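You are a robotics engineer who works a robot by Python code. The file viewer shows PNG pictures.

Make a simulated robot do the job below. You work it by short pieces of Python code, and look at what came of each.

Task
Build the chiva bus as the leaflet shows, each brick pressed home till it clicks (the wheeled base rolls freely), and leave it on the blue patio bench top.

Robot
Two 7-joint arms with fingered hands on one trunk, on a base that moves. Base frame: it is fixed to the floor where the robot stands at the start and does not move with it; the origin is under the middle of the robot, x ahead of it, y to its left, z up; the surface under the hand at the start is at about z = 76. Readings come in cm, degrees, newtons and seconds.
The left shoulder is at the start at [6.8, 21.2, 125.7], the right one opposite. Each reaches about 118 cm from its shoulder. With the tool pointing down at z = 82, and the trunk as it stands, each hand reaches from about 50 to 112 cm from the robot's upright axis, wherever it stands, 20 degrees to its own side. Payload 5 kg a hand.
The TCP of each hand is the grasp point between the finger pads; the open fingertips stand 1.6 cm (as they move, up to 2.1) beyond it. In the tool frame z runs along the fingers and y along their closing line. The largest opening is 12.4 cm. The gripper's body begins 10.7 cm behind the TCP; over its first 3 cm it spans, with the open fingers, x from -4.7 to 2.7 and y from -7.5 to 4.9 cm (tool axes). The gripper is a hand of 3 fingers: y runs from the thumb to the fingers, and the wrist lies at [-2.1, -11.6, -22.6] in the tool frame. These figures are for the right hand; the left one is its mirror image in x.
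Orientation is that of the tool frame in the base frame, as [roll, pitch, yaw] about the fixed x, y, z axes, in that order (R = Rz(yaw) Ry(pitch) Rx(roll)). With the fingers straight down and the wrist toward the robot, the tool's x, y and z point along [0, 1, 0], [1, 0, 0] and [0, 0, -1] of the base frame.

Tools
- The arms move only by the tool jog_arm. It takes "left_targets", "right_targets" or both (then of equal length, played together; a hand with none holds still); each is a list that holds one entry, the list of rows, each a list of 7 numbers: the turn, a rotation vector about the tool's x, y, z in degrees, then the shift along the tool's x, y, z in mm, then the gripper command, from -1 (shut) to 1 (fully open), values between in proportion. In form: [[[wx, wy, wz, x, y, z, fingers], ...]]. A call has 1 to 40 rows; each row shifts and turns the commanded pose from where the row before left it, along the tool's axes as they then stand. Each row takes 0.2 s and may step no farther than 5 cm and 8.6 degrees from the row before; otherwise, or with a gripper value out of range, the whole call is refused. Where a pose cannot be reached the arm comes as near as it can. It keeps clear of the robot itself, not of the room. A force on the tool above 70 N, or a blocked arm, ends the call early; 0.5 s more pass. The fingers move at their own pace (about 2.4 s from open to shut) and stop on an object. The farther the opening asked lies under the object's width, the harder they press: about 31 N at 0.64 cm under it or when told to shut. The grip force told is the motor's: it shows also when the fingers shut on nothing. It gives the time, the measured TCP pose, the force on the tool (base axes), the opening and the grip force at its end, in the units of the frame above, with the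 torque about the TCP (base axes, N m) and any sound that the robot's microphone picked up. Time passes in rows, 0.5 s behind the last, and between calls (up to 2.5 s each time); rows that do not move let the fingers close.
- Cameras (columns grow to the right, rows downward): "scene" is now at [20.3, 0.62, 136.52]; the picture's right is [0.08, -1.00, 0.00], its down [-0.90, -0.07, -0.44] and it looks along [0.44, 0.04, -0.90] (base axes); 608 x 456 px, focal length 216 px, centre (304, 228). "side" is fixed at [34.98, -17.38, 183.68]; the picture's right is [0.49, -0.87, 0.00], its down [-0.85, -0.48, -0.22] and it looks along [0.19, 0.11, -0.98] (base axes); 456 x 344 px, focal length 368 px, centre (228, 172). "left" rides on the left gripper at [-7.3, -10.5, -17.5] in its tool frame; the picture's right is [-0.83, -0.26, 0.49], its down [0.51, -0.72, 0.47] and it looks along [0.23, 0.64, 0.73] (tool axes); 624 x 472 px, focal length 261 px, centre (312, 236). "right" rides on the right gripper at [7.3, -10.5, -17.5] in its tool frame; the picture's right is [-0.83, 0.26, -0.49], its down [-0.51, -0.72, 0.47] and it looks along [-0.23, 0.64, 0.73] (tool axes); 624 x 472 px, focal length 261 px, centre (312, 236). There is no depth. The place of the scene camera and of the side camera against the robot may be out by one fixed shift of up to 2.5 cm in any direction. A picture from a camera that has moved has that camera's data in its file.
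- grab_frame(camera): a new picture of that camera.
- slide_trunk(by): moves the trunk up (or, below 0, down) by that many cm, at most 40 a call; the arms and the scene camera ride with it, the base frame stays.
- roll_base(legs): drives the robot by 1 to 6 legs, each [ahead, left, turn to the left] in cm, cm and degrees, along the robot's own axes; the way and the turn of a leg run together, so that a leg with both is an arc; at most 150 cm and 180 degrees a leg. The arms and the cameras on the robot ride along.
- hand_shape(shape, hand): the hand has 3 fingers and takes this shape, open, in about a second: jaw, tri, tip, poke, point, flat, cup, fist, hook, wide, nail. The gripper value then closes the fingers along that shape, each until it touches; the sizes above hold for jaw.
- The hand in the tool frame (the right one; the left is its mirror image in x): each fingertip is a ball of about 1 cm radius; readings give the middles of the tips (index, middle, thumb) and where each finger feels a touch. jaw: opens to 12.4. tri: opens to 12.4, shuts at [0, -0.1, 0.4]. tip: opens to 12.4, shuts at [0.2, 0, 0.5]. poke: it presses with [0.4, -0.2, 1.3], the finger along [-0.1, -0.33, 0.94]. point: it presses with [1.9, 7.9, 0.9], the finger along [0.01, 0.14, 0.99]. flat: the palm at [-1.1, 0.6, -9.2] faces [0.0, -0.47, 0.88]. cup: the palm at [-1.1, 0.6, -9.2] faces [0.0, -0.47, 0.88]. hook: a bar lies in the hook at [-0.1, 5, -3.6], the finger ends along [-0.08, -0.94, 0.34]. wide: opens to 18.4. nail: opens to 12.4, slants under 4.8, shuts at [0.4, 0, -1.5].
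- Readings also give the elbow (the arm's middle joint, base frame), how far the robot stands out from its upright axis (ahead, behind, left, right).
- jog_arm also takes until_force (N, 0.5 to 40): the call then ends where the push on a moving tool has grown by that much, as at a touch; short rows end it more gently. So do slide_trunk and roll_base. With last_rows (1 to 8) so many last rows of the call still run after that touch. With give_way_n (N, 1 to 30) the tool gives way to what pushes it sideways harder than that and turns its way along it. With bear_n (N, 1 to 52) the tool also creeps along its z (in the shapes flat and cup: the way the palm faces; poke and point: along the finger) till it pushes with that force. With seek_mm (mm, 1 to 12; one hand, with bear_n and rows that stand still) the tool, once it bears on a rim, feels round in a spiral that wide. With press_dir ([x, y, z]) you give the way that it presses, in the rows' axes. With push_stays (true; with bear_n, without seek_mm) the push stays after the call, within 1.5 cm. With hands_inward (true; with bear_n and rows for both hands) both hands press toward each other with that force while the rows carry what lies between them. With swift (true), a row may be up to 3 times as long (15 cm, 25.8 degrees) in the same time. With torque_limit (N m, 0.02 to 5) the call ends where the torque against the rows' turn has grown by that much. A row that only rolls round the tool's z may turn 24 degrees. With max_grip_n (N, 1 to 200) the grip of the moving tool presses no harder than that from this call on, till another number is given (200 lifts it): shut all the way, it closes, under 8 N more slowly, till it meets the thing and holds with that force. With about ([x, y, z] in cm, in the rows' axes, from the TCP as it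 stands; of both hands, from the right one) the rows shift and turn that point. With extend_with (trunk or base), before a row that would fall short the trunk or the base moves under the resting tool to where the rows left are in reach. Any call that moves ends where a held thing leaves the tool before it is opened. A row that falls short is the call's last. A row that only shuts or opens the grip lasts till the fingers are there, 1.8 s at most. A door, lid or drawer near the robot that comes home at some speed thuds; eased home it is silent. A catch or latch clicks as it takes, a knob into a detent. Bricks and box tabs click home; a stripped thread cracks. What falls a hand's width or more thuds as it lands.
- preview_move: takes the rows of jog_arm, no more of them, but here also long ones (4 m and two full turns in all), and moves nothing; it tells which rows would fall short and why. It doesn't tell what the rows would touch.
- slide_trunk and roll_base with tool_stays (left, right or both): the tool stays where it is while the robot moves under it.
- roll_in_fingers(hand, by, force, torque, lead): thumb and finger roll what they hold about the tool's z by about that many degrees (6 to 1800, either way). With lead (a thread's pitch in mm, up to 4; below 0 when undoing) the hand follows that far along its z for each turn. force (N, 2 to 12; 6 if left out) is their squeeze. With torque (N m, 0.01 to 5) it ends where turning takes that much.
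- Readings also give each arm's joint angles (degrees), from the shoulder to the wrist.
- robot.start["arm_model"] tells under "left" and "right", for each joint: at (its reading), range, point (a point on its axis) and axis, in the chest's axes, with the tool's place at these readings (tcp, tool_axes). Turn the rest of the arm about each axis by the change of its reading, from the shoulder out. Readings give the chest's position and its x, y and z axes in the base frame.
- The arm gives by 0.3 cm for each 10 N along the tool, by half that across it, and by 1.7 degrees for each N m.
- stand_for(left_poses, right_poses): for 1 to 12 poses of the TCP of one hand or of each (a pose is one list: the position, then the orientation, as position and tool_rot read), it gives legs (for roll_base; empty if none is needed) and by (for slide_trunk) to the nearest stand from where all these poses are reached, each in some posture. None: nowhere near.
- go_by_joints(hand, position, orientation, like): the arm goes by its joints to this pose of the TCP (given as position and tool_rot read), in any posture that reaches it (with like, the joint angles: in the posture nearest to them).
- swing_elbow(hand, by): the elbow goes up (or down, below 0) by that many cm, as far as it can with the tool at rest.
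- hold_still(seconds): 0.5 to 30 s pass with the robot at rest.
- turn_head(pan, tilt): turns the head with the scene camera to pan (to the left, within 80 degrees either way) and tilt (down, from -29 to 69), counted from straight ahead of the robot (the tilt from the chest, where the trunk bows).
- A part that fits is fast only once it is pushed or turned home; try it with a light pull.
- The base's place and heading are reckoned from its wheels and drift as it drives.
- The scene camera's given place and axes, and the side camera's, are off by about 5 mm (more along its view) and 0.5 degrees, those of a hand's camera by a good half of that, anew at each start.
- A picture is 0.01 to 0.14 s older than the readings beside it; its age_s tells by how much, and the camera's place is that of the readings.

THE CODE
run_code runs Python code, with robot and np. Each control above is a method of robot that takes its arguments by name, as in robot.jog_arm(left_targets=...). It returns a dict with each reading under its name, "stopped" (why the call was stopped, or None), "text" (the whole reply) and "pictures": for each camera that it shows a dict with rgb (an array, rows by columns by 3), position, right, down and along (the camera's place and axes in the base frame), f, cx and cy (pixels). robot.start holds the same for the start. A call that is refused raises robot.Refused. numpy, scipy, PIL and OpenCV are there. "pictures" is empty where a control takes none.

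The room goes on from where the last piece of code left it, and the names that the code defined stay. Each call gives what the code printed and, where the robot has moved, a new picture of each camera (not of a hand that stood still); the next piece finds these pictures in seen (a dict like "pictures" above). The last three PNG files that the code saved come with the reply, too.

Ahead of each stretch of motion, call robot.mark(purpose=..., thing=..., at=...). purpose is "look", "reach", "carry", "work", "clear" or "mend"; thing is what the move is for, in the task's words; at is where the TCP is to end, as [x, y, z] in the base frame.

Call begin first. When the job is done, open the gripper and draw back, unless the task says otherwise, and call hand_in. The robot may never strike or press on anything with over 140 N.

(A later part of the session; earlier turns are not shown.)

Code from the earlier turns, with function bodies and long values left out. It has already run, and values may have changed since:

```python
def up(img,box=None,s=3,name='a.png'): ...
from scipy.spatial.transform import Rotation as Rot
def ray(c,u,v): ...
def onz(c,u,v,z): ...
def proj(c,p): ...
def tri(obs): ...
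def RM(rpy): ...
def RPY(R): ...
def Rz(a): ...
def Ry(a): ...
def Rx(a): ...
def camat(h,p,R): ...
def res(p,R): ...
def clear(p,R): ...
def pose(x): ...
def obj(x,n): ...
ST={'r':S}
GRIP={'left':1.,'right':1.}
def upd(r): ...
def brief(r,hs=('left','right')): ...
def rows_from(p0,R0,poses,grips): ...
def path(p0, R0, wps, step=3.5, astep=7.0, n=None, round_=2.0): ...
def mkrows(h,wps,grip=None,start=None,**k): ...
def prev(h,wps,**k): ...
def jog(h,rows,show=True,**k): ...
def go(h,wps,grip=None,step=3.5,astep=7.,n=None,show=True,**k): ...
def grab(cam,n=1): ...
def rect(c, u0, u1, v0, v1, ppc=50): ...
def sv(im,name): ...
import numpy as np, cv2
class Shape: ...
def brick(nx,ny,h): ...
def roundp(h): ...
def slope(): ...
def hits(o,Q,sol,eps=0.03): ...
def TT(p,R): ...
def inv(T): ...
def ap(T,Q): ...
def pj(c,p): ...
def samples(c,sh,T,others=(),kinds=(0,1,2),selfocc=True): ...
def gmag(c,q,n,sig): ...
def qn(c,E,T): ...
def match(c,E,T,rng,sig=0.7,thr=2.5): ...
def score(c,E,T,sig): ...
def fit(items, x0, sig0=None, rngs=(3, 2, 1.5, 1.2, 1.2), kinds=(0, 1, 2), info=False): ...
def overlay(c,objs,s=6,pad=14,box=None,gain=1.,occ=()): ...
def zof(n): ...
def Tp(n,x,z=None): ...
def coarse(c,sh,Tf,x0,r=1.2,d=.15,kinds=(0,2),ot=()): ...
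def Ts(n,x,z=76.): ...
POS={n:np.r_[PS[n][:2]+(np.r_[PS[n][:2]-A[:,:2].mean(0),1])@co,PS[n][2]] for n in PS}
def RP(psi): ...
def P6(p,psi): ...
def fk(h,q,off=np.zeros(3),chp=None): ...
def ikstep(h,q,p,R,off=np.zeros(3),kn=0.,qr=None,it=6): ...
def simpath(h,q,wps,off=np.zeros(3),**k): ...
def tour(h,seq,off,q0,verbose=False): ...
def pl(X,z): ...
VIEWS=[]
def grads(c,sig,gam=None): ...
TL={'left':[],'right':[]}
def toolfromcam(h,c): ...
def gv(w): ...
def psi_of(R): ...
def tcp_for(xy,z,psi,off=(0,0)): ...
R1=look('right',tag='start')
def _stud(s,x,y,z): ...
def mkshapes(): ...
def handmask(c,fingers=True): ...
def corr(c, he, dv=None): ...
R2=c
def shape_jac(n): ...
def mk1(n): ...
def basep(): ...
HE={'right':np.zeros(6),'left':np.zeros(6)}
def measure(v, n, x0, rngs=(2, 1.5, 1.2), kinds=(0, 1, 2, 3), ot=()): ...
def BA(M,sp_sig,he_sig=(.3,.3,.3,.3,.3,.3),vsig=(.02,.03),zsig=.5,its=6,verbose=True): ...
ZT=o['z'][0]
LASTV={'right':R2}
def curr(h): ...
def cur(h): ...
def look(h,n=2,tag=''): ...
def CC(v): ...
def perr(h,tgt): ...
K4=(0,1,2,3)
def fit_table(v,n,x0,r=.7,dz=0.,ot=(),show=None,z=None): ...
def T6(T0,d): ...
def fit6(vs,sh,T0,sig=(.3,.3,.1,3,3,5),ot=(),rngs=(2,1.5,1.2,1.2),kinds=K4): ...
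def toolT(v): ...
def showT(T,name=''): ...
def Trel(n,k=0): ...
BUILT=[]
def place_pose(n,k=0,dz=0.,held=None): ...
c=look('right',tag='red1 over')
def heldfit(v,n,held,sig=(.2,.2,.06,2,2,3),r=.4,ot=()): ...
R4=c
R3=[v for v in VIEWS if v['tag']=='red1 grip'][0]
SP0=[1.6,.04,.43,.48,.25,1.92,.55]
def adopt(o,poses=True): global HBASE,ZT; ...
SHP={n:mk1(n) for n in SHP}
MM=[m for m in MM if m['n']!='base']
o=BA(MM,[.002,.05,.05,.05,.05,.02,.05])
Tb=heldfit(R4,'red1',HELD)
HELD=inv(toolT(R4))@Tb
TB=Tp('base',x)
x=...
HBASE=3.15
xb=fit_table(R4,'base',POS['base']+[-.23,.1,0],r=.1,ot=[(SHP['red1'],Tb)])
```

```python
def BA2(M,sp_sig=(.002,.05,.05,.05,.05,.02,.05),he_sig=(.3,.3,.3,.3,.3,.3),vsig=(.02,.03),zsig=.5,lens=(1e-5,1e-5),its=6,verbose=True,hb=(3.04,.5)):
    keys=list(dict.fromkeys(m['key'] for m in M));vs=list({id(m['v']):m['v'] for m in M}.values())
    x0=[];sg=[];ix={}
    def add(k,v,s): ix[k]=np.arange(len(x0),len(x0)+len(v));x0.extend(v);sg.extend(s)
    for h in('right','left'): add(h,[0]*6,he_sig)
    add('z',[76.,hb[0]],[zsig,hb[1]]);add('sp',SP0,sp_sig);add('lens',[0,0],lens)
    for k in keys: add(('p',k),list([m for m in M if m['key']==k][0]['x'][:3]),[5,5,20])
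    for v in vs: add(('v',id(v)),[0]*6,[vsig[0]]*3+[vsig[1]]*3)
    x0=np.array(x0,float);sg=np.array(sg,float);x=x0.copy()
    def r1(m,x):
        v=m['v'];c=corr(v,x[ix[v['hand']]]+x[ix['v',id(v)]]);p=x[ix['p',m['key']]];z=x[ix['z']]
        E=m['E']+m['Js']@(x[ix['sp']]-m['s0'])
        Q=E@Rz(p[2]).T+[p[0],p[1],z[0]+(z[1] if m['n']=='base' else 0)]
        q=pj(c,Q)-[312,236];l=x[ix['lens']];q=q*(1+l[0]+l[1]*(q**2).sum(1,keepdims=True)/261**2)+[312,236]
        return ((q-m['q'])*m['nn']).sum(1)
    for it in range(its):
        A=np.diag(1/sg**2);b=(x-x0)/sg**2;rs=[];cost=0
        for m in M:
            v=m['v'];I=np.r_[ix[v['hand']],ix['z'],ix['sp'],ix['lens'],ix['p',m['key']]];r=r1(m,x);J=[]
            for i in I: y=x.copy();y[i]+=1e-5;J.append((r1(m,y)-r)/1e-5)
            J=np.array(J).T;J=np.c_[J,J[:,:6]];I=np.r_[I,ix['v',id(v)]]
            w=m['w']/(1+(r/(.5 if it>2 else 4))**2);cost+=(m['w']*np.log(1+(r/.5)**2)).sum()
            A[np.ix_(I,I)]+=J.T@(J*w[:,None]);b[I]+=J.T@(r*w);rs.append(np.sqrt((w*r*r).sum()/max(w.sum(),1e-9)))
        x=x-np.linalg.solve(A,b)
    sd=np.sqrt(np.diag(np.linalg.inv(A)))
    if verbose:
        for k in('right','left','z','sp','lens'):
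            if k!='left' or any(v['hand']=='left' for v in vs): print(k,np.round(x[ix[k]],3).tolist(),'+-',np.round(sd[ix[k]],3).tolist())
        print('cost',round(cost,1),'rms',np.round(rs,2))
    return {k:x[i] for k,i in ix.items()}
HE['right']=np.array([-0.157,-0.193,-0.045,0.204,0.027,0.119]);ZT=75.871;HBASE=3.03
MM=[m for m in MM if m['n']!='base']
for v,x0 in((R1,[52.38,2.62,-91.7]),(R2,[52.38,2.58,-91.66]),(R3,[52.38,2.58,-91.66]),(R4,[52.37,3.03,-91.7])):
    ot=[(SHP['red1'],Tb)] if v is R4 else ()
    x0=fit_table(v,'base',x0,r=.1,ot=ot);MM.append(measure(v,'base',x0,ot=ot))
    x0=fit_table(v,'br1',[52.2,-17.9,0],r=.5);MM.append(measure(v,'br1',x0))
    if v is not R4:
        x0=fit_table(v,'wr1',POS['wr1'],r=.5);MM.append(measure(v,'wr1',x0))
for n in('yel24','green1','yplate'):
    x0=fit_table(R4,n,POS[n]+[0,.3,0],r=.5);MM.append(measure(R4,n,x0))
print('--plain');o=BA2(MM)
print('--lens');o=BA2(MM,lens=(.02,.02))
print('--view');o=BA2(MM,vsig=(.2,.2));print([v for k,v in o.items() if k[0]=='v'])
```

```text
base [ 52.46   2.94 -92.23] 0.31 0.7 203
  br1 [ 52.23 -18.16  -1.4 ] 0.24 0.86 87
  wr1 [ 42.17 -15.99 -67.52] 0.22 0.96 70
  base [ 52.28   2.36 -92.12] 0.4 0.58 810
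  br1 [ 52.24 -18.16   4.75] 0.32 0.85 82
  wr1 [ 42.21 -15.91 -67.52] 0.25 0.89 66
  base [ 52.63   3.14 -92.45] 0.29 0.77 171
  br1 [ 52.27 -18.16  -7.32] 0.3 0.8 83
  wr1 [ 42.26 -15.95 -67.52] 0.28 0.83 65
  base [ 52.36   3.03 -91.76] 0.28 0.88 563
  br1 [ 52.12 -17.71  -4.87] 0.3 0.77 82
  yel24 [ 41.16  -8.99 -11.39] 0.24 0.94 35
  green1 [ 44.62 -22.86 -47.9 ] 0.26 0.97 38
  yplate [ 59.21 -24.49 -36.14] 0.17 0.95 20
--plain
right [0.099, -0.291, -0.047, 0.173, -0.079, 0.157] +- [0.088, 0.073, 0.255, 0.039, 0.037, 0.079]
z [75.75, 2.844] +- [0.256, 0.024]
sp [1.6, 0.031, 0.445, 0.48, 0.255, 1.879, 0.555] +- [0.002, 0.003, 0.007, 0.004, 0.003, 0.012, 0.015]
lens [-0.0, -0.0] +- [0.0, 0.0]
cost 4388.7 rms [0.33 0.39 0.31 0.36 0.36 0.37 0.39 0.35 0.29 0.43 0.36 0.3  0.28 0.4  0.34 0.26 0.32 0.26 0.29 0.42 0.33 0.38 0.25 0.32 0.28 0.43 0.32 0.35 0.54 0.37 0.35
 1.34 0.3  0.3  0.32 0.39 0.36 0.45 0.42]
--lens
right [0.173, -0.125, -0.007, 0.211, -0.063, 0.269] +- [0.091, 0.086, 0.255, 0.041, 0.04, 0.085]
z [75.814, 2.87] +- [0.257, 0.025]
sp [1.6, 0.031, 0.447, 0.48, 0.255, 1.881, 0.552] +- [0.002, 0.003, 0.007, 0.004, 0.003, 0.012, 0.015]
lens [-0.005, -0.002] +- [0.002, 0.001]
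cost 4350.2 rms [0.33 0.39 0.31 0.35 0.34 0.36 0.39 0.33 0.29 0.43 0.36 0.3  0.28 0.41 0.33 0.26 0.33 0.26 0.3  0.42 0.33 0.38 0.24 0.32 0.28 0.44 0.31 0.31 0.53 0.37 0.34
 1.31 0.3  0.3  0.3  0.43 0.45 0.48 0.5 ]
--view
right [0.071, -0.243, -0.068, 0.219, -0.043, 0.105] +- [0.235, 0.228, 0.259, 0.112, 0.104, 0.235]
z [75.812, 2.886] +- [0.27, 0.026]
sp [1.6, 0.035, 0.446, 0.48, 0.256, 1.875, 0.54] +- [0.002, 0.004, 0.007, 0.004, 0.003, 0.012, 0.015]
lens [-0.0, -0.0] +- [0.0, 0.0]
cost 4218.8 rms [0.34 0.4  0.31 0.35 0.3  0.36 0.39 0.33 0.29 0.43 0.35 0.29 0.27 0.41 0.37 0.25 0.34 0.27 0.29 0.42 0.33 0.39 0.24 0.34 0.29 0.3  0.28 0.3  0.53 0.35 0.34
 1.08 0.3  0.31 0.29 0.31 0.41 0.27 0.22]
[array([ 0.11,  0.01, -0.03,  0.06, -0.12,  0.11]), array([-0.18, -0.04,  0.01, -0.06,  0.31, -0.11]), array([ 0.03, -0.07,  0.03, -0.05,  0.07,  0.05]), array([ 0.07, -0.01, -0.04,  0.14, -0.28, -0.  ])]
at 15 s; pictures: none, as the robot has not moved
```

```python
HE['right']=np.array([-0.15,-0.2,-0.04,0.19,0.02,0.1]);ZT=75.87;HBASE=2.86
x=fit_table(R3,'red1',[45.05,-36.42,-54.95],r=.2);HELD=inv(toolT(R3))@Tp('red1',x);showT(HELD)
T=fit6([R3],SHP['red1'],Tp('red1',x),(.5,.5,.5,.01,.01,3));showT(T,'red1 free on table')
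Tb=heldfit(R4,'red1',HELD);HELD=inv(toolT(R4))@Tb;showT(HELD,'in hand')
for n in('yel14','white'):
    T=fit6([R4],SHP[n],Tp(n,R4['fit'][n]),(.5,.5,.5,.01,.01,3));showT(T,n)
TB=fit6([R4],SHP['base'],Tp('base',[52.44,3.02,-91.6]),(.5,.5,.5,.01,.01,3),ot=[(SHP['red1'],Tb)]);showT(TB,'base')
showT(inv(TB)@Tb,'brick in base')
H=place_pose('red1',dz=.8);print(H[0],RPY(H[1]))
robot.mark(purpose='work',thing='red 2x4 brick',at=list(place_pose('red1')[0]))
rows=mkrows('right',[H],n=2)+[[0,0,0,0,0,1.5,-1]]*7
r=jog('right',rows,until_force=4)
c=look('right',tag='red1 touch');perr('right',place_pose('red1'))
Tb=heldfit(c,'red1',HELD);showT(inv(toolT(c))@Tb,'in hand')
TB2=fit6([c],SHP['base'],TB,(.3,.3,.05,.3,.3,3),ot=[(SHP['red1'],Tb)]);showT(inv(TB2)@Tb,'brick in base')
m=c['mask'];c['mask']=handmask(c,False)
sv(overlay(CC(c),[(SHP['base'],TB2),(SHP['red1'],Tb)],8,pad=20),'a.png');c['mask']=m
up(c['rgb'],(240,225,350,360),9,'b.png')
```

```text
red1 [ 45.05 -36.42 -54.91] 0.3 0.84 225
   [-0.28 -0.63  1.95] rot [-179.62   -0.19 -179.4 ]
  fit6 d [ 0.01  0.   -0.02 -0.   -0.    0.01] 0.3 0.84 227 sd [0.07 0.01 0.1  0.01 0.01 0.31]
  red1 free on table [ 45.06 -36.41  75.85] rot [  0.   -0.  -54.9]
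  fit6 d [ 0.01 -0.03  0.    0.19  0.08 -0.56] 0.25 0.91 218 sd [0.04 0.03 0.06 0.66 0.58 0.33]
  in hand [-0.31 -0.45  1.95] rot [-179.71   -0.39 -178.84]
  fit6 d [ 0.02  0.03 -0.06 -0.    0.    0.  ] 0.31 0.81 227 sd [0.04 0.04 0.11 0.01 0.01 0.2 ]
  yel14 [50.77 16.33 75.81] rot [ -0.    -0.   -51.91]
  fit6 d [-0.01  0.01  0.01 -0.   -0.    0.08] 0.26 0.88 199 sd [0.12 0.07 0.14 0.01 0.01 0.6 ]
  white [61.03 18.7  75.88] rot [   0.      0.   -113.18]
  fit6 d [-0.01  0.01  0.04  0.   -0.   -0.03] 0.27 0.9 568 sd [0.02 0.01 0.05 0.01 0.01 0.15]
  base [52.43  3.03 78.77] rot [  0.     0.   -91.63]
  brick in base [1.96 0.14 1.31] rot [-0.43  0.24 -0.63]
[52.85  1.75 81.51] [-179.7     0.38   89.53]
t 16.8 stopped stopped in row 8 (right hand): the force on the tool changed by as much as was asked; the commanded pose now lies on the row's line, as far along as the tool got
right [52.9, 1.66, 81.28] [-179.8, 0.4, 89.3] F [-0.1, 0.1, 0.8] T [0.01, -0.02, -0.04] w 5.12 gf 31.0 q [39.5, 19.7, -23.2, 121.0, 6.9, -92.2, 29.8]
  | right_touch: [[0.8, 2.8, 0.52], [-1.56, 2.82, 0.5], [-0.04, -3.52, 0.41]]
  | right joints allow a turn about the tool's z of: [90.0, -240.0]
  | stopped in row 8 (right hand): the force on the tool changed by as much as was asked; the commanded pose now lies on the row's line, as far along as the tool got
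  pose [52.94  1.62 81.31] err [ 0.09 -0.13  0.6 ] rot err [-0.16 -0.21  0.05]
  fit6 d [-0.01 -0.01  0.01  0.02 -0.24  0.19] 0.25 0.89 221 sd [0.04 0.03 0.05 0.64 0.58 0.35]
  in hand [-0.31 -0.47  1.94] rot [-179.46   -0.42 -179.03]
  fit6 d [ 0.01 -0.06 -0.04 -0.12  0.18 -0.53] 0.43 0.51 522 sd [0.03 0.01 0.04 0.28 0.27 0.23]
  brick in base [1.68 0.08 0.64] rot [ 0.63 -0.    0.76]
at 17 s; pictures: scene, right, side, a.png, b.png
```

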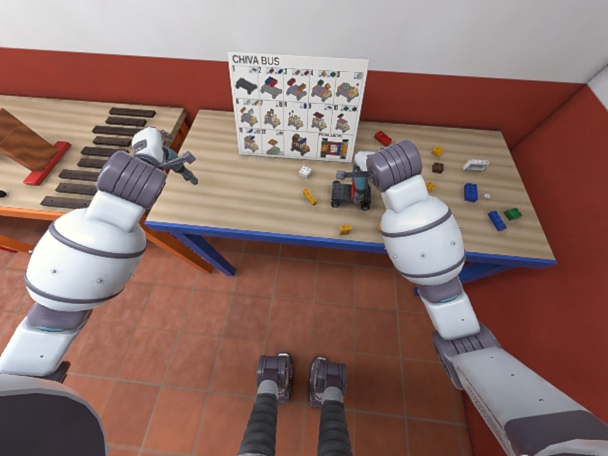

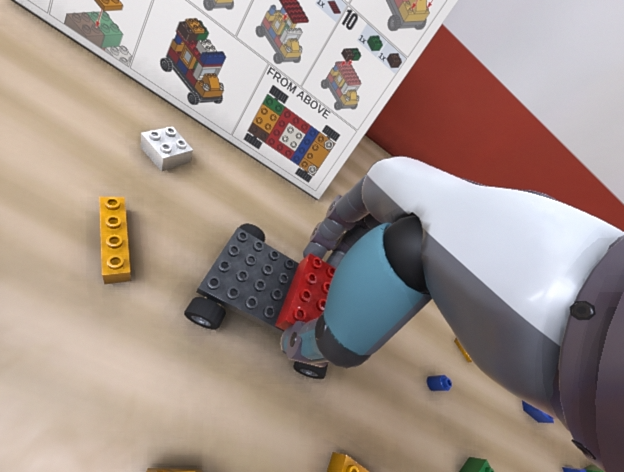

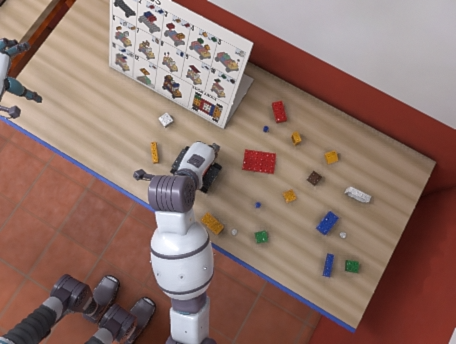

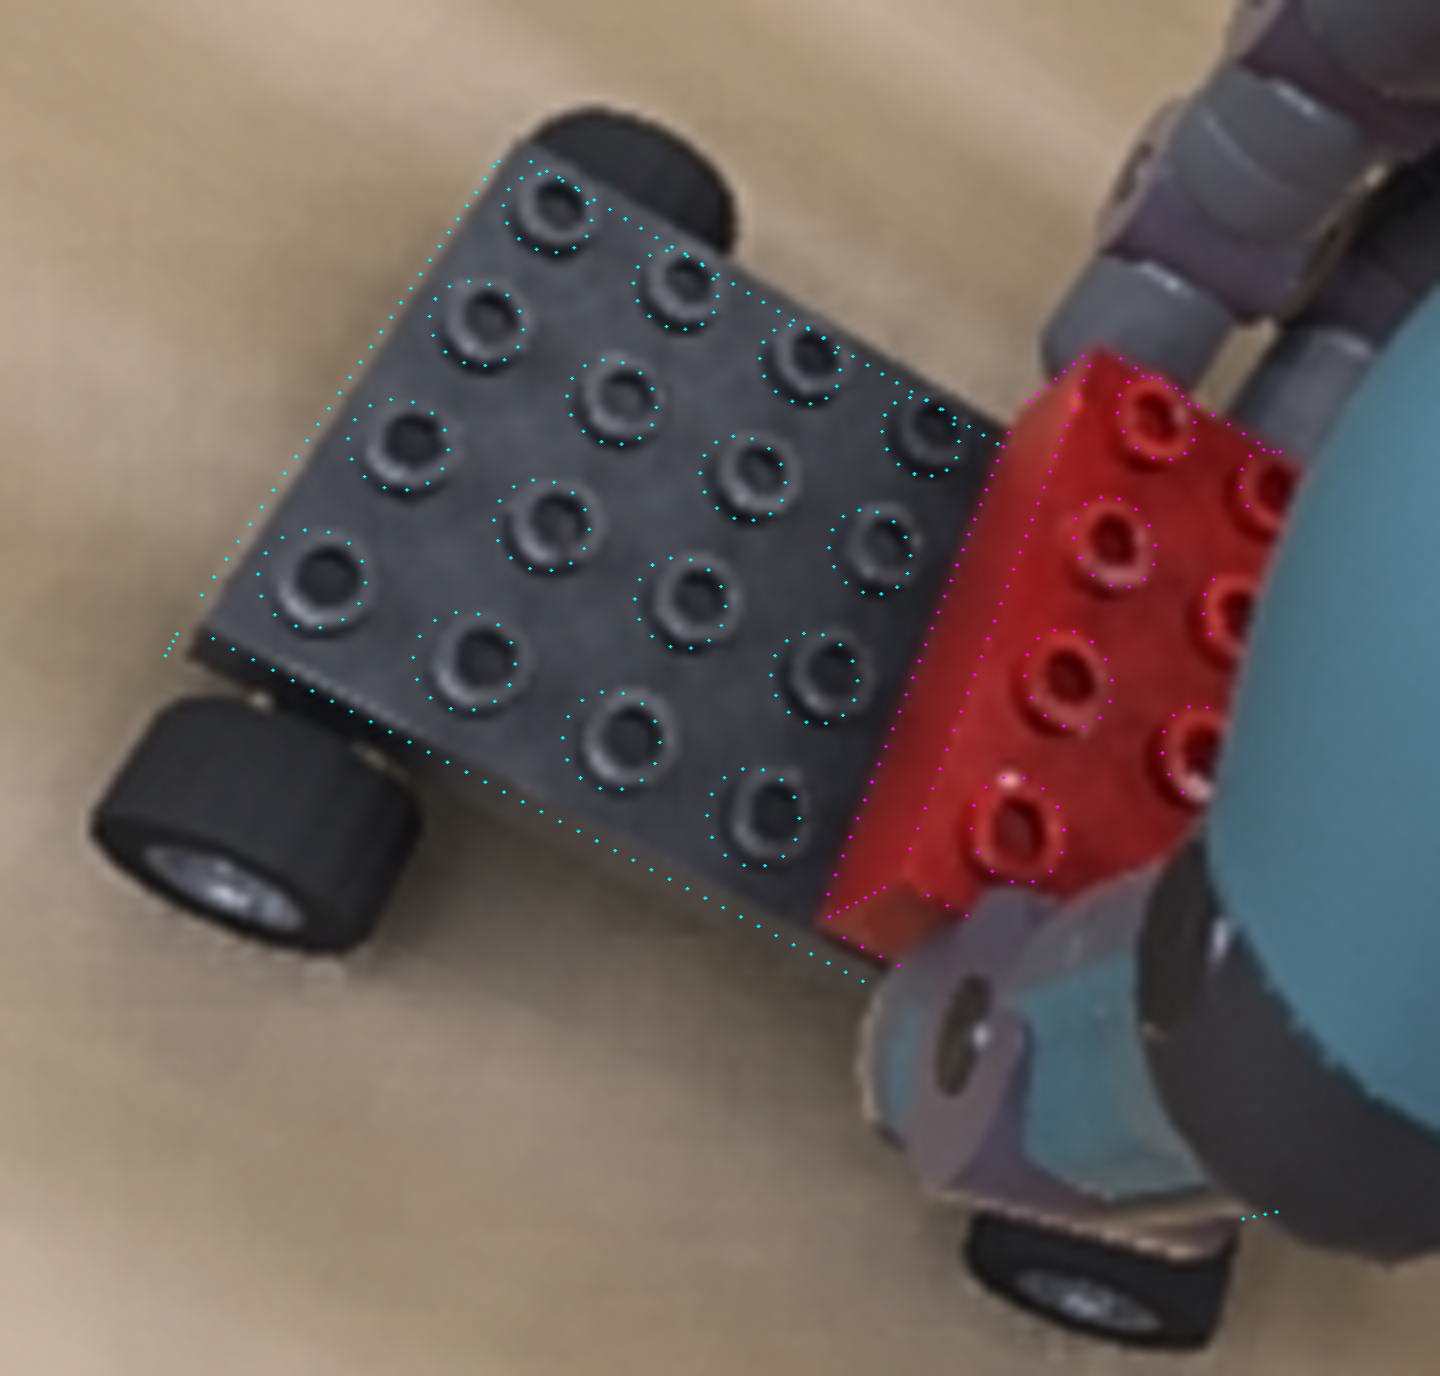

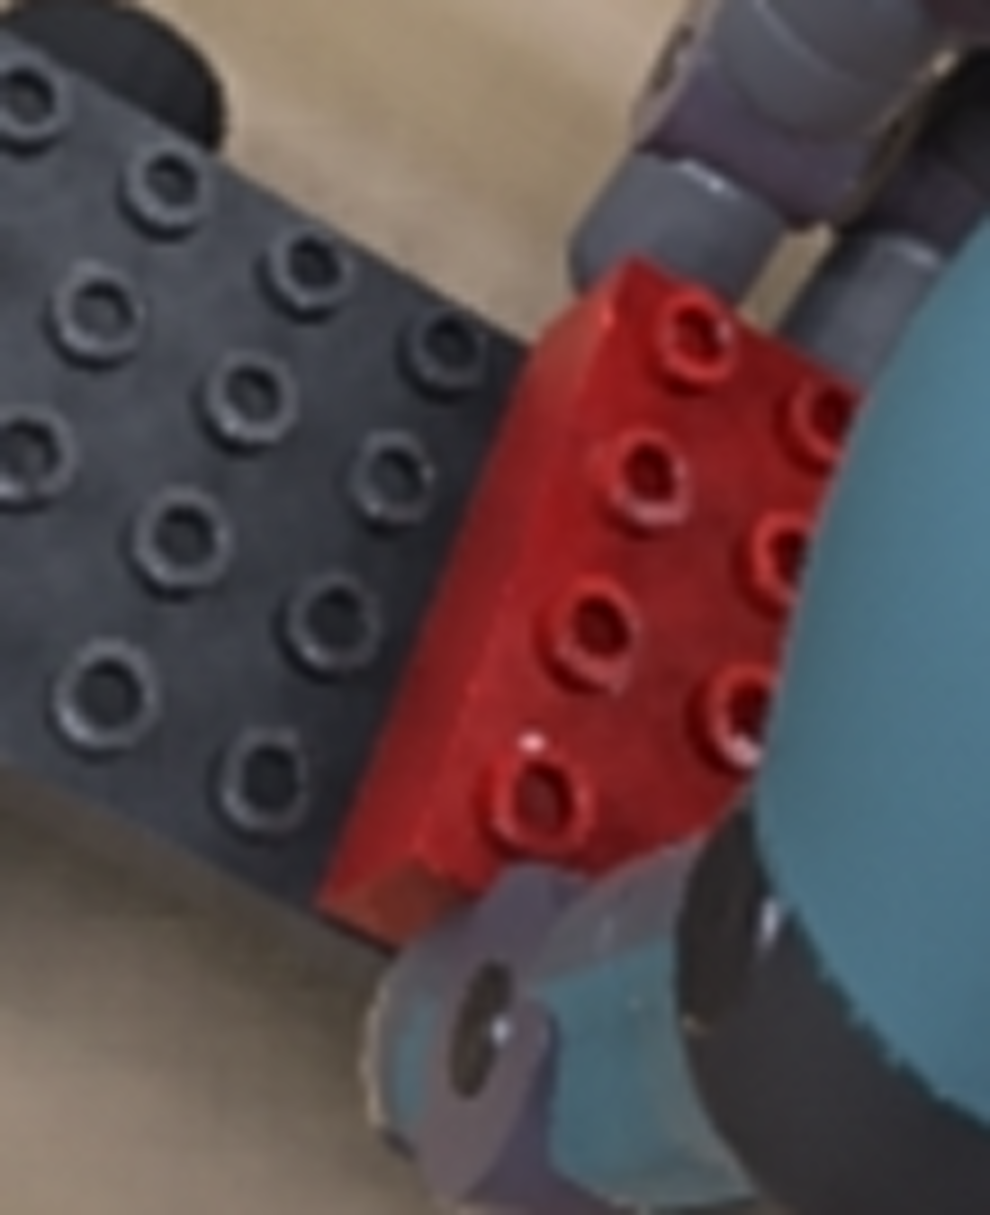

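```python
def busparts(TB_): return [(SHP['base'],TB_)]+[(SHP[n],TB_@Trel(n)) for n in BUILT]
def union(parts):
    s=Shape();Es=[]
    for sh,T in parts:
        E=sh.E.copy();E[:,:3]=ap(T,E[:,:3]);E[:,3:6]=E[:,3:6]@T[:3,:3].T;Es.append(E)
    # drop edges that lie inside other parts
    sol=[]
    for sh,T in parts:
        for N,b in sh.sol:
            N2=N@T[:3,:3].T;sol.append((N2,b+N2@T[:3,3]))
    E=np.vstack(Es);ins=np.zeros(len(E),bool)
    for N,b in sol: ins|=((E[:,:3]@N.T-b)<-.02).all(1)
    s.E=E[~ins]
    cen=lambda N,b:None
    s.sol=sol;return s
BUS=union(busparts(np.eye(4)))
def busfit(vs,T0,ot=(),sig=(.3,.3,.15,.3,.3,3),r=.5,sh=None):
    sh=sh or BUS;c=CC(vs[0])
    x=coarse(c,sh,lambda x:T6(T0,np.r_[x[:2],0,0,0,0]),[0,0],r=r,d=.08,kinds=K4,ot=ot)
    return fit6(vs,sh,T6(T0,np.r_[x[:2],0,0,0,0]),sig,ot=ot,rngs=(2,1.5,1.2,1.2,1.2))
TB2=busfit([c],TB,[(SHP['red1'],Tb)]);showT(TB2,'base');showT(inv(TB2)@Tb,'brick in base')
for n in('yel14','white'): fit_table(c,n,R4['fit'][n],r=.4)
m=c['mask'];c['mask']=handmask(c,False)
sv(overlay(CC(c),[(SHP['base'],TB2),(SHP['red1'],Tb)],8,pad=20),'a.png');c['mask']=m
```

```text
fit6 d [-0.14  0.02  0.22  0.07 -0.21  0.4 ] 0.26 0.93 519 sd [0.03 0.01 0.05 0.27 0.25 0.18]
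  base [52.51  2.88 78.99] rot [  0.21   0.07 -91.23]
  brick in base [ 1.59 -0.01  0.39] rot [ 0.24 -0.2  -0.17]
  yel14 [ 50.86  16.36 -51.79] 0.34 0.84 197
  white [  61.27   18.81 -113.09] 0.27 0.86 199
at 17 s; pictures: a.png
```

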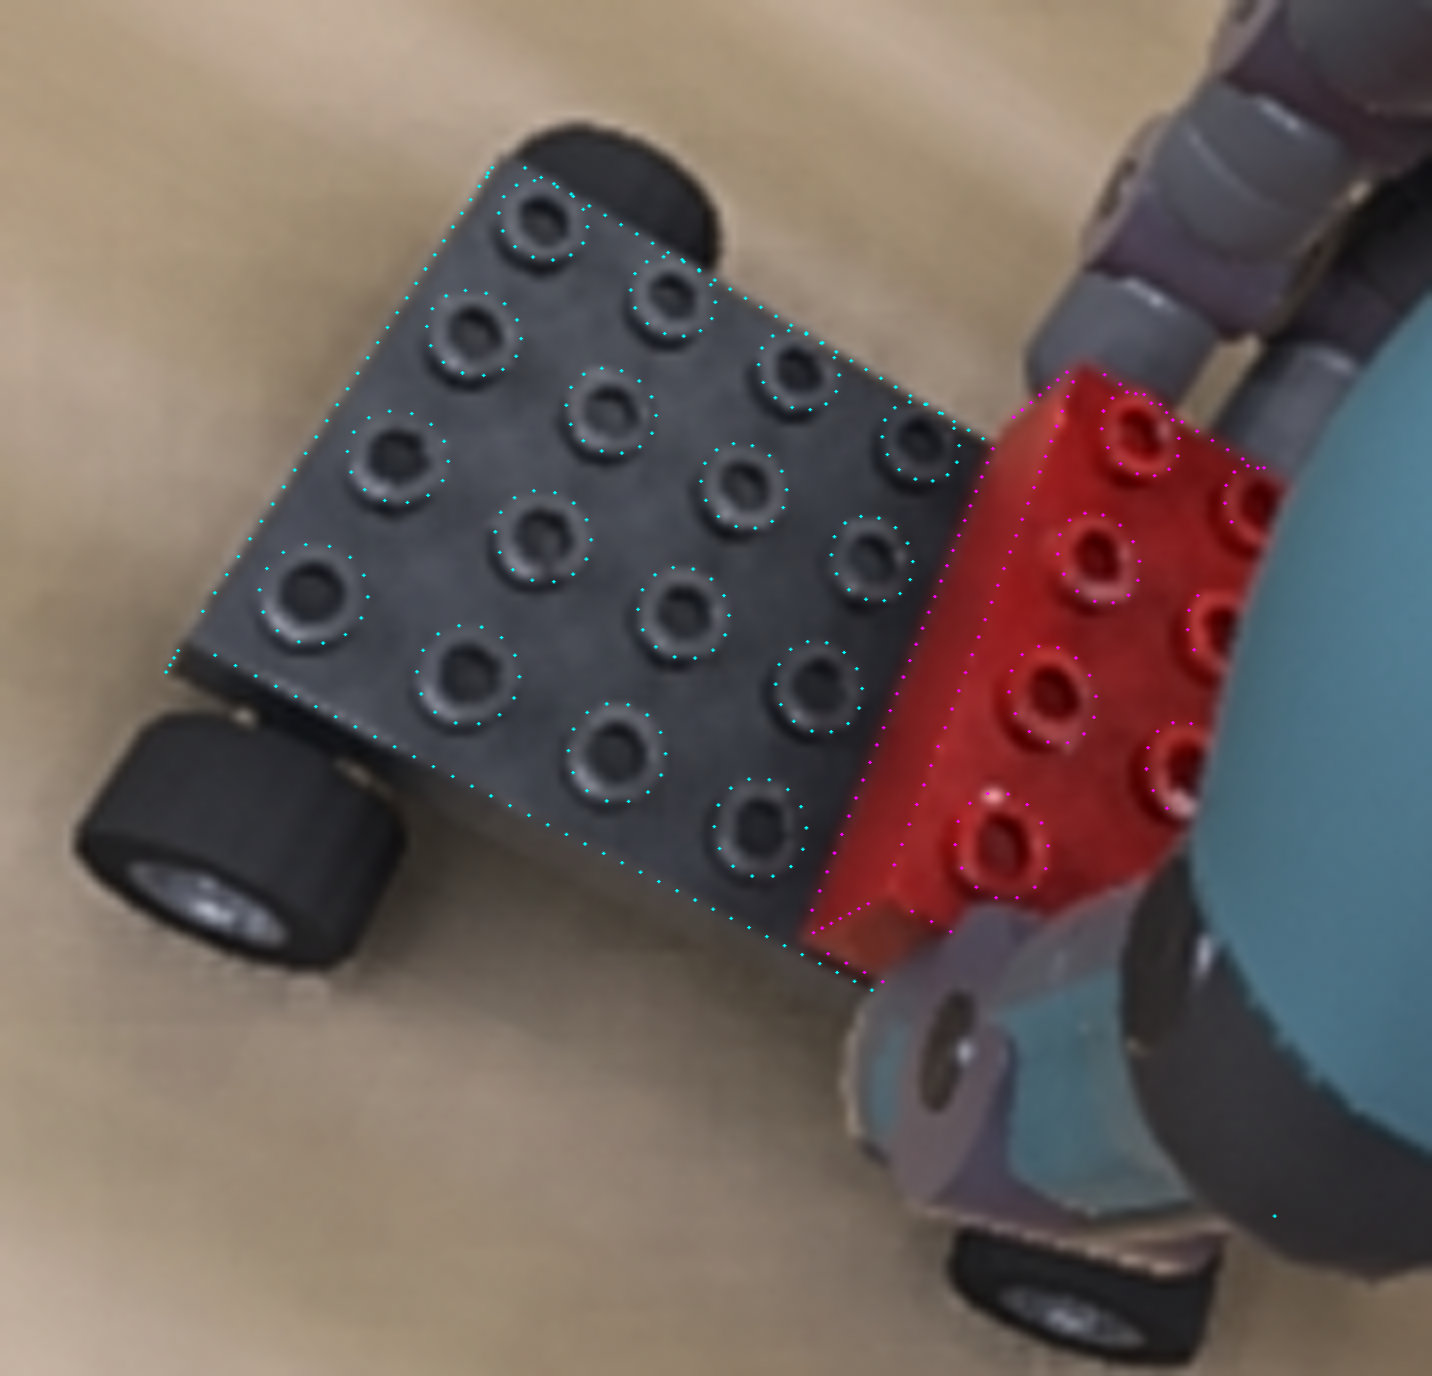

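```python
HELD=inv(toolT(c))@Tb;TB=TB2
r=jog('right',[[0,0,0,0,0,0,-1]]*6,bear_n=20)
c=look('right',tag='red1 pressed')
Tb=heldfit(c,'red1',HELD,sig=(.2,.2,.15,2,2,3));showT(inv(toolT(c))@Tb,'in hand')
TB2=busfit([c],TB,[(SHP['red1'],Tb)]);showT(TB2,'base');showT(inv(TB2)@Tb,'brick in base')
up(c['rgb'],(240,225,350,360),9,'b.png')
```

```text
t 18.4 stopped None
right [52.98, 1.72, 80.86] [179.8, 0.4, 89.4] F [0.3, 0.5, 18.9] T [0.01, 0.07, 0.02] w 5.14 gf 30.6 q [39.2, 19.7, -23.2, 120.6, 6.6, -91.3, 29.8]
  | right_touch: [[0.8, 2.82, 0.53], [-1.58, 2.86, 0.42], [-0.11, -3.55, 0.37]]
  | right joints allow a turn about the tool's z of: [90.0, -240.0]
  fit6 d [-0.   -0.03  0.06 -0.59 -0.4   0.03] 0.25 0.94 221 sd [0.07 0.04 0.09 0.63 0.65 0.35]
  in hand [-0.34 -0.47  1.88] rot [-179.05    0.17 -179.06]
  fit6 d [ 0.01  0.01 -0.05  0.01 -0.11 -0.12] 0.25 0.93 521 sd [0.03 0.01 0.05 0.26 0.25 0.17]
  base [52.43  2.95 78.94] rot [  0.32   0.08 -91.36]
  brick in base [1.6  0.03 0.06] rot [ 0.81 -0.68 -0.11]
at 18 s; pictures: scene, right, side, b.png
```

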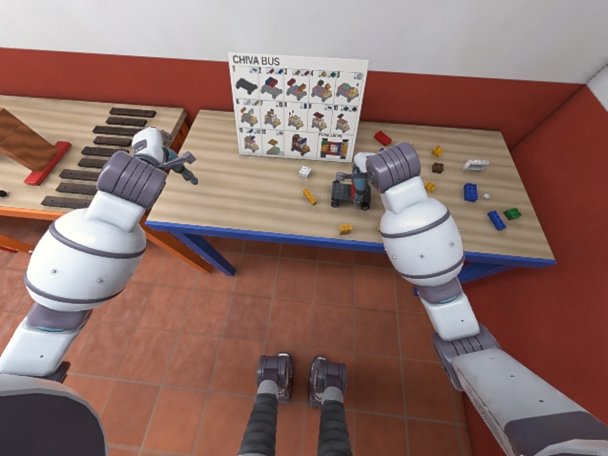

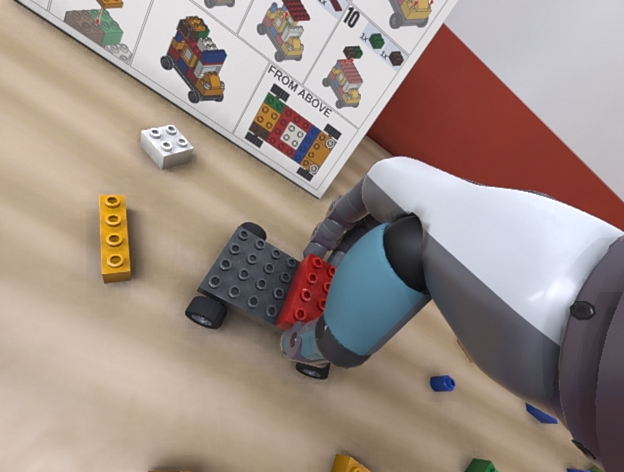

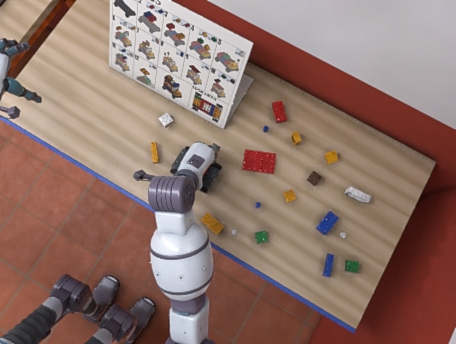

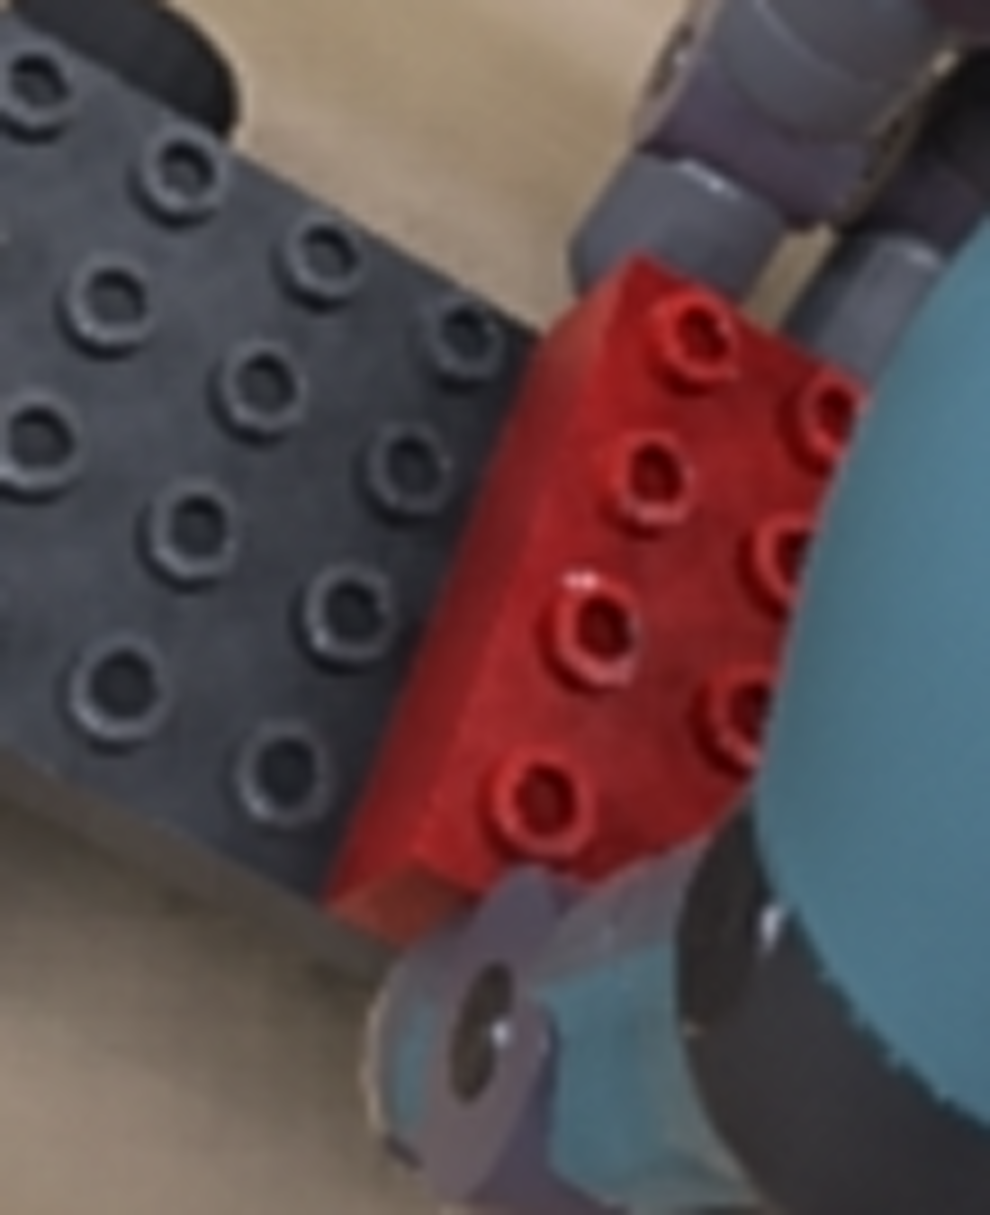

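```python
print(r['text']);print(list(r.keys()))
```

```text
time: 18.4
left_position: [51.43, 54.53, 90.11]
left_tool_rot: [157.0, 14.7, 125.8]
left_force: [-1.0, -0.5, -0.7]
left_mean force: [-0.05, -0.04, 0.08]
left_torque: [0.0, 0.01, 0.02]
left_gripper_width: 12.34
left_grip_force: 0.1
left_shape: jaw
left_fingertips: [[-0.89, 7.14, 0.39], [1.56, 7.21, 0.5], [0.02, -7.2, 0.2]]
left_joint angles: [20.7, 40.1, -2.1, 131.7, -4.1, -77.0, 68.1]
left_elbow: [-4.72, 66.4, 88.73]
right_position: [52.98, 1.72, 80.86]
right_tool_rot: [179.8, 0.4, 89.4]
right_force: [0.3, 0.5, 18.9]
right_mean force: [-0.71, -0.19, 14.15]
right_torque: [0.01, 0.07, 0.02]
right_gripper_width: 5.14
right_grip_force: 30.6
right_shape: jaw
right_fingertips: [[0.79, 3.37, 0.5], [-1.59, 3.5, 0.37], [-0.17, -4.34, 0.25]]
right_touch: [[0.8, 2.82, 0.53], [-1.58, 2.86, 0.42], [-0.11, -3.55, 0.37]]
right_joint angles: [39.2, 19.7, -23.2, 120.6, 6.6, -91.3, 29.8]
right_elbow: [8.67, -21.22, 82.32]
right joints allow a turn about the tool's z of: [90.0, -240.0]
trunk travel left (down, up): [-45.0, 11.4]
robot x, y, heading: [-11.83, 14.49, 0.2]
stands out: [72.8, 26.0, 61.3, 44.4]
chest position: [-6.99, 14.38, 126.6]
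chest axes: [[0.9018, 0.0008, -0.4322], [-0.001, 1.0, -0.0002], [0.4322, 0.0006, 0.9018]]
head pan, tilt: [4.7, 63.9]
['stopped', 'text', 'time', 'left_position', 'left_tool_rot', 'left_force', 'left_mean force', 'left_torque', 'left_gripper_width', 'left_grip_force', 'left_shape', 'left_fingertips', 'left_joint angles', 'left_elbow', 'right_position', 'right_tool_rot', 'right_force', 'right_mean force', 'right_torque', 'right_gripper_width', 'right_grip_force', 'right_shape', 'right_fingertips', 'right_touch', 'right_joint angles', 'right_elbow', "right joints allow a turn about the tool's z of", 'trunk travel left (down, up)', 'robot x, y, heading', 'stands out', 'chest position', 'chest axes', 'head pan, tilt', 'pictures']
at 18 s; pictures: none, as the robot has not moved
```

```python
r=jog('right',[[0,0,0,0,0,0,-1]]*6,bear_n=32);print(r['right_mean force'],r['right_fingertips'])
c=look('right',tag='red1 pressed')
Tb=heldfit(c,'red1',inv(toolT(VIEWS[-2]))@Tb,sig=(.2,.2,.15,2,2,3));showT(inv(toolT(c))@Tb,'in hand')
TB2=busfit([c],TB,[(SHP['red1'],Tb)]);showT(TB2,'base');showT(inv(TB2)@Tb,'brick in base')
up(c['rgb'],(240,225,350,360),9,'b.png')
```

```text
t 19.8 stopped None
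right [52.93, 1.76, 80.59] [179.8, 0.2, 89.3] F [-0.5, -0.4, 31.5] T [-0.02, 0.21, -0.05] w 5.28 gf 30.7 q [39.0, 19.6, -23.2, 120.3, 6.5, -90.8, 29.8]
  | right_touch: [[0.76, 2.79, 0.42], [-1.65, 2.7, 0.31], [-0.14, -3.61, 0.3]]
  | right joints allow a turn about the tool's z of: [90.0, -240.0]
  | heard: click
[-0.42, 0.25, 27.73] [[0.77, 3.4, 0.4], [-1.6, 3.38, 0.39], [-0.17, -4.34, 0.25]]
  fit6 d [-0.07  0.05  0.04  0.55  0.2   0.19] 0.25 0.9 215 sd [0.07 0.04 0.1  0.66 0.65 0.37]
  in hand [-0.38 -0.46  1.84] rot [-179.26   -0.38 -179.25]
  fit6 d [ 0.01 -0.04 -0.09  0.02 -0.09 -0.16] 0.26 0.93 522 sd [0.03 0.01 0.05 0.26 0.25 0.18]
  base [52.5   2.98 78.91] rot [  0.31   0.09 -91.4 ]
  brick in base [ 1.64  0.12 -0.13] rot [0.77 0.08 0.07]
at 20 s; pictures: scene, side, b.png
```

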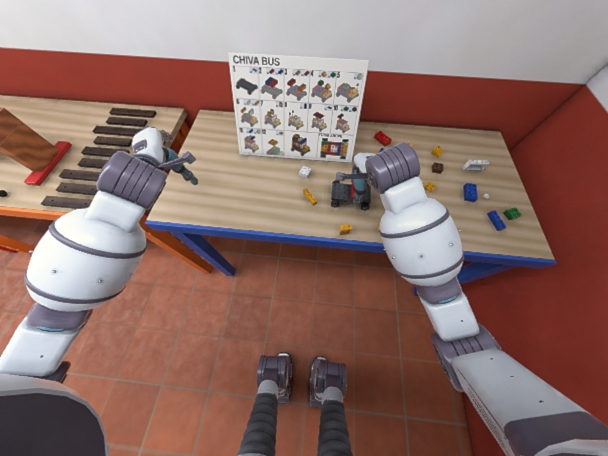

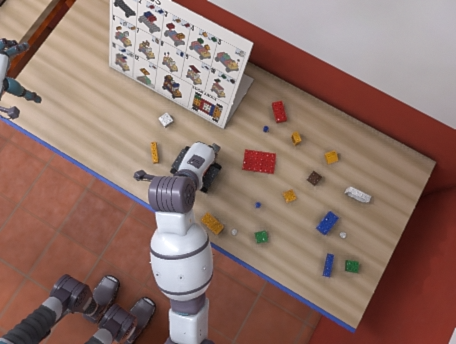

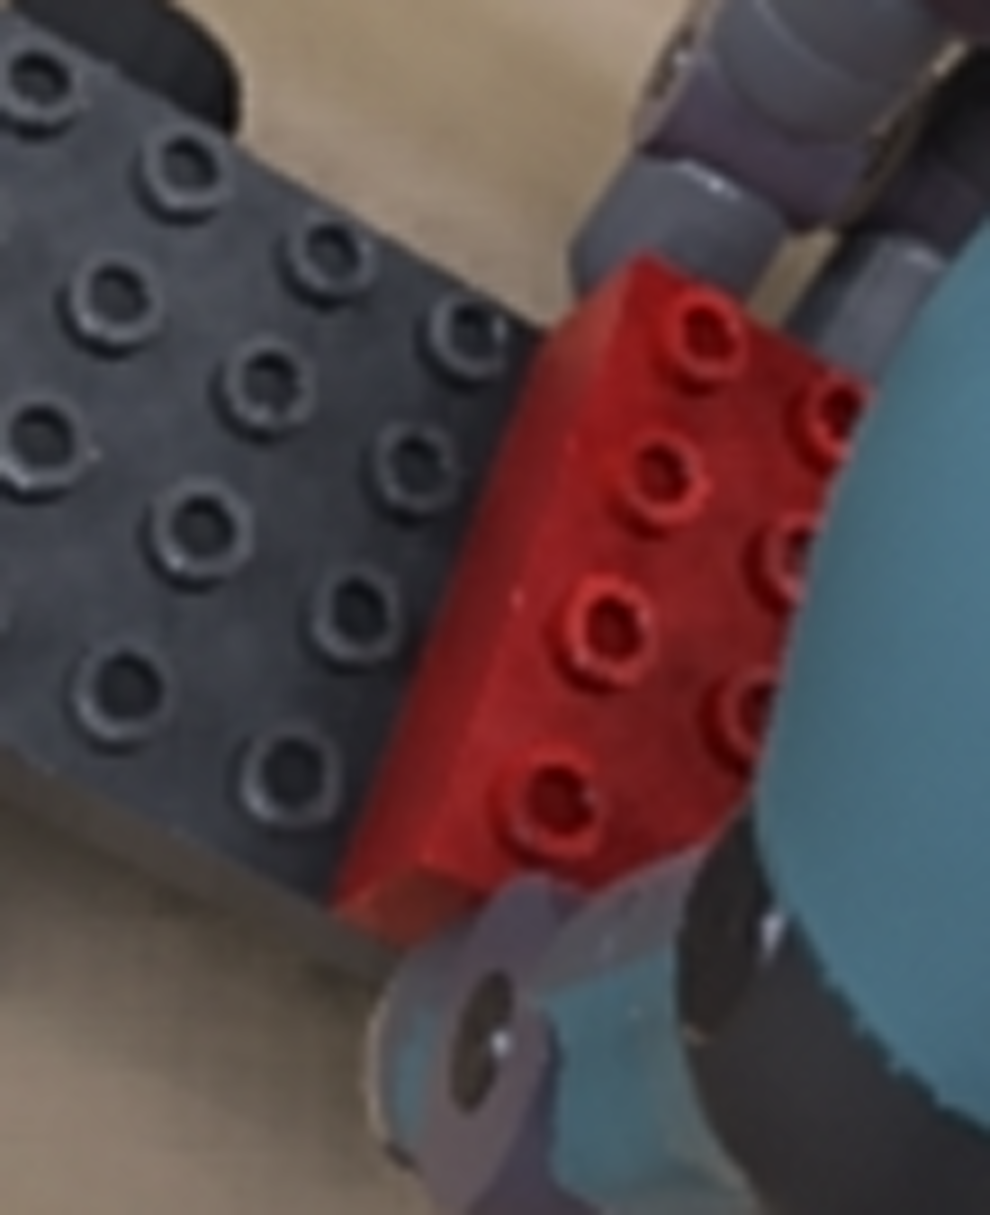

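```python
BUILT=['red1'];BUS=union(busparts(np.eye(4)));TB=TB2
r=upd(robot.hold_still(seconds=.5));brief(r,('right',));print(r['right_mean force'])
```

```text
t 20.3 stopped None
right [52.93, 1.76, 80.59] [179.6, 0.3, 89.3] F [-0.4, 0.0, 30.8] T [-0.02, 0.19, -0.07] w 5.28 gf 31.2 q [39.0, 19.7, -23.2, 120.3, 6.5, -90.8, 29.8]
  | right_touch: [[0.79, 2.58, 0.44], [-1.58, 2.65, 0.42], [-0.14, -3.59, 0.35]]
[-0.6, 0.52, 31.08]
at 20 s; pictures: scene, side
```

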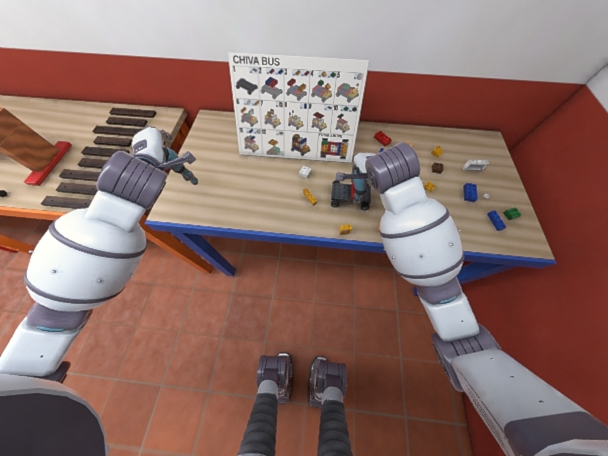

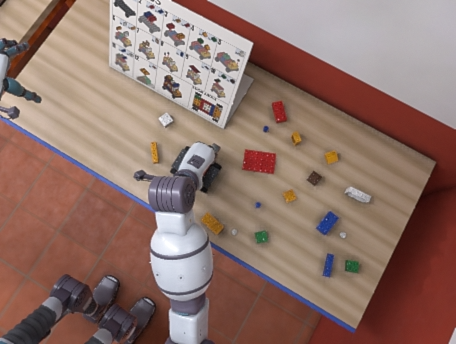

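```python
robot.mark(purpose='clear',thing='red 2x4 brick',at=[52.9,1.7,85.])
r=jog('right',[[0,0,0,0,0,-8,-1]])
```

```text
t 21.0 stopped None
right [53.1, 1.71, 80.8] [179.9, 0.3, 89.3] F [0.9, -0.6, 15.0] T [-0.03, 0.08, -0.03] w 5.21 gf 31.6 q [39.2, 19.6, -23.1, 120.4, 6.5, -91.2, 29.7]
  | right_touch: [[0.83, 2.69, 0.35], [-1.6, 2.66, 0.47], [-0.15, -3.61, 0.32]]
  | right joints allow a turn about the tool's z of: [90.0, -240.0]
at 21 s; pictures: scene, side
```

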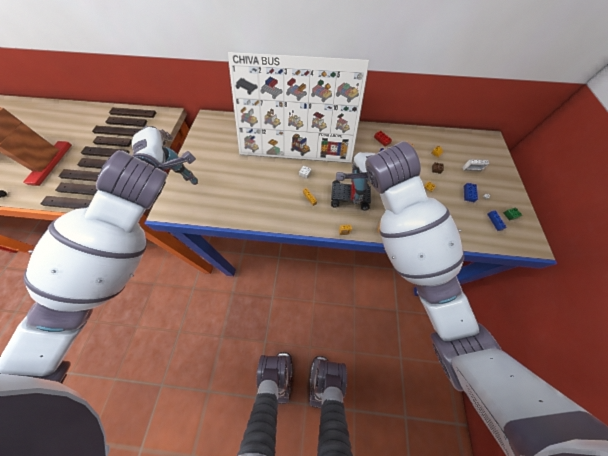

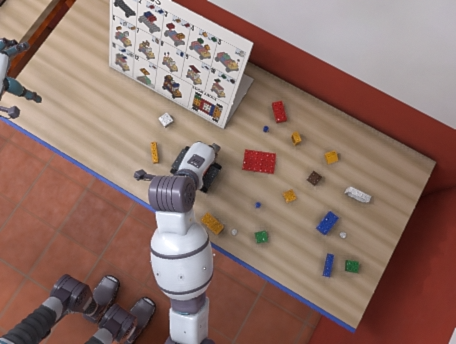

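```python
def look(h,n=2,tag=''):
    cs=[]
    for i in range(n): cs.append(robot.grab_frame(camera=h)['pictures'][h])
    c=dict(cs[-1]);c['rgb']=np.mean([x['rgb'].astype(np.float32) for x in cs],0)
    c['tag']=tag;c['hand']=h;c['read']=curr(h);c['camtool']=toolfromcam(h,c);c['tips']=np.array(ST['r'][h+'_fingertips']);c['t']=ST['r']['time']
    p,R=c['read'];TL[h].append((R.T@(c['position']-p),R.T@np.stack([c['right'],c['down'],c['along']],1)))
    p2,R2_=c['camtool'];Rm=Rot.from_matrix([R,R2_]).mean([.35,.65]).as_matrix();c['tool']=((p+p2)/2,Rm)
    c.update({k:v for k,v in camat(h,*c['tool']).items()})
    c['mask']=handmask(c);grads(c,.7);grads(c,1.0)
    VIEWS.append(c);LASTV[h]=c;return c
def release_go(h,wopen,wps,gnext=None,F=None,step=3.5,rise=3.,at=None,thing='',nthing='',side=(0,0)):
    F=max(0,ST['r'][h+'_force'][2]) if F is None else F
    p,R=cur(h);p=p+[0,0,.02*F];g0=GRIP[h];g=gv(wopen);rows=[]
    if F>2: rows+=[[0,0,0,0,0,-.46*F,g0]]
    rows+=[[0,0,0,0,0,0,g]]
    ps=path(p,R,[(p+[side[0],side[1],rise],R)]+wps,step=step)
    gn=g if gnext is None else gnext
    gs=[g if (q[0][2]<p[2]+rise-.5 and i<4) else gn for i,q in enumerate(ps)]
    rows+=rows_from(p,R,ps,gs)
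    return jog(h,rows)
def pickfit(h,n,r=.7,show='a.png'):
    v=look(h,tag=n+' hover');x=fit_table(v,n,POS[n],r=r,show=show);v['fit']={n:x};POS[n]=x;return x
x=POS['blue24'];H=tcp_for(x[:2],81.5,x[2]+90,(-.35,-.2));print(x)
robot.mark(purpose='reach',thing='blue 2x4 brick',at=list(H[0]-[0,0,3.8]))
r=release_go('right',8.4,[(np.array([53.5,-5,86.5]),RP(-2)),(H[0]+[-.5,5,3.5],H[1]),H])
x=pickfit('right','blue24');perr('right',H)
```

```text
[  57.61  -37.88 -100.37]
t 25.8 stopped None
right [57.94, -37.67, 81.02] [-179.5, -0.1, 79.9] F [0.1, -0.5, 1.2] T [0.03, -0.02, -0.01] w 8.27 gf 0.0 q [34.7, 38.0, 7.5, 101.4, 32.2, -76.6, 10.9]
  | right joints allow a turn about the tool's z of: [220.0, -190.0]
  blue24 [  57.51  -37.75 -100.7 ] 0.25 0.88 340
  pose [ 57.92 -37.63  81.  ] err [ 0.06 -0.07 -0.5 ] rot err [0.2  0.36 0.4 ]
at 26 s; pictures: scene, right, side, a.png
```

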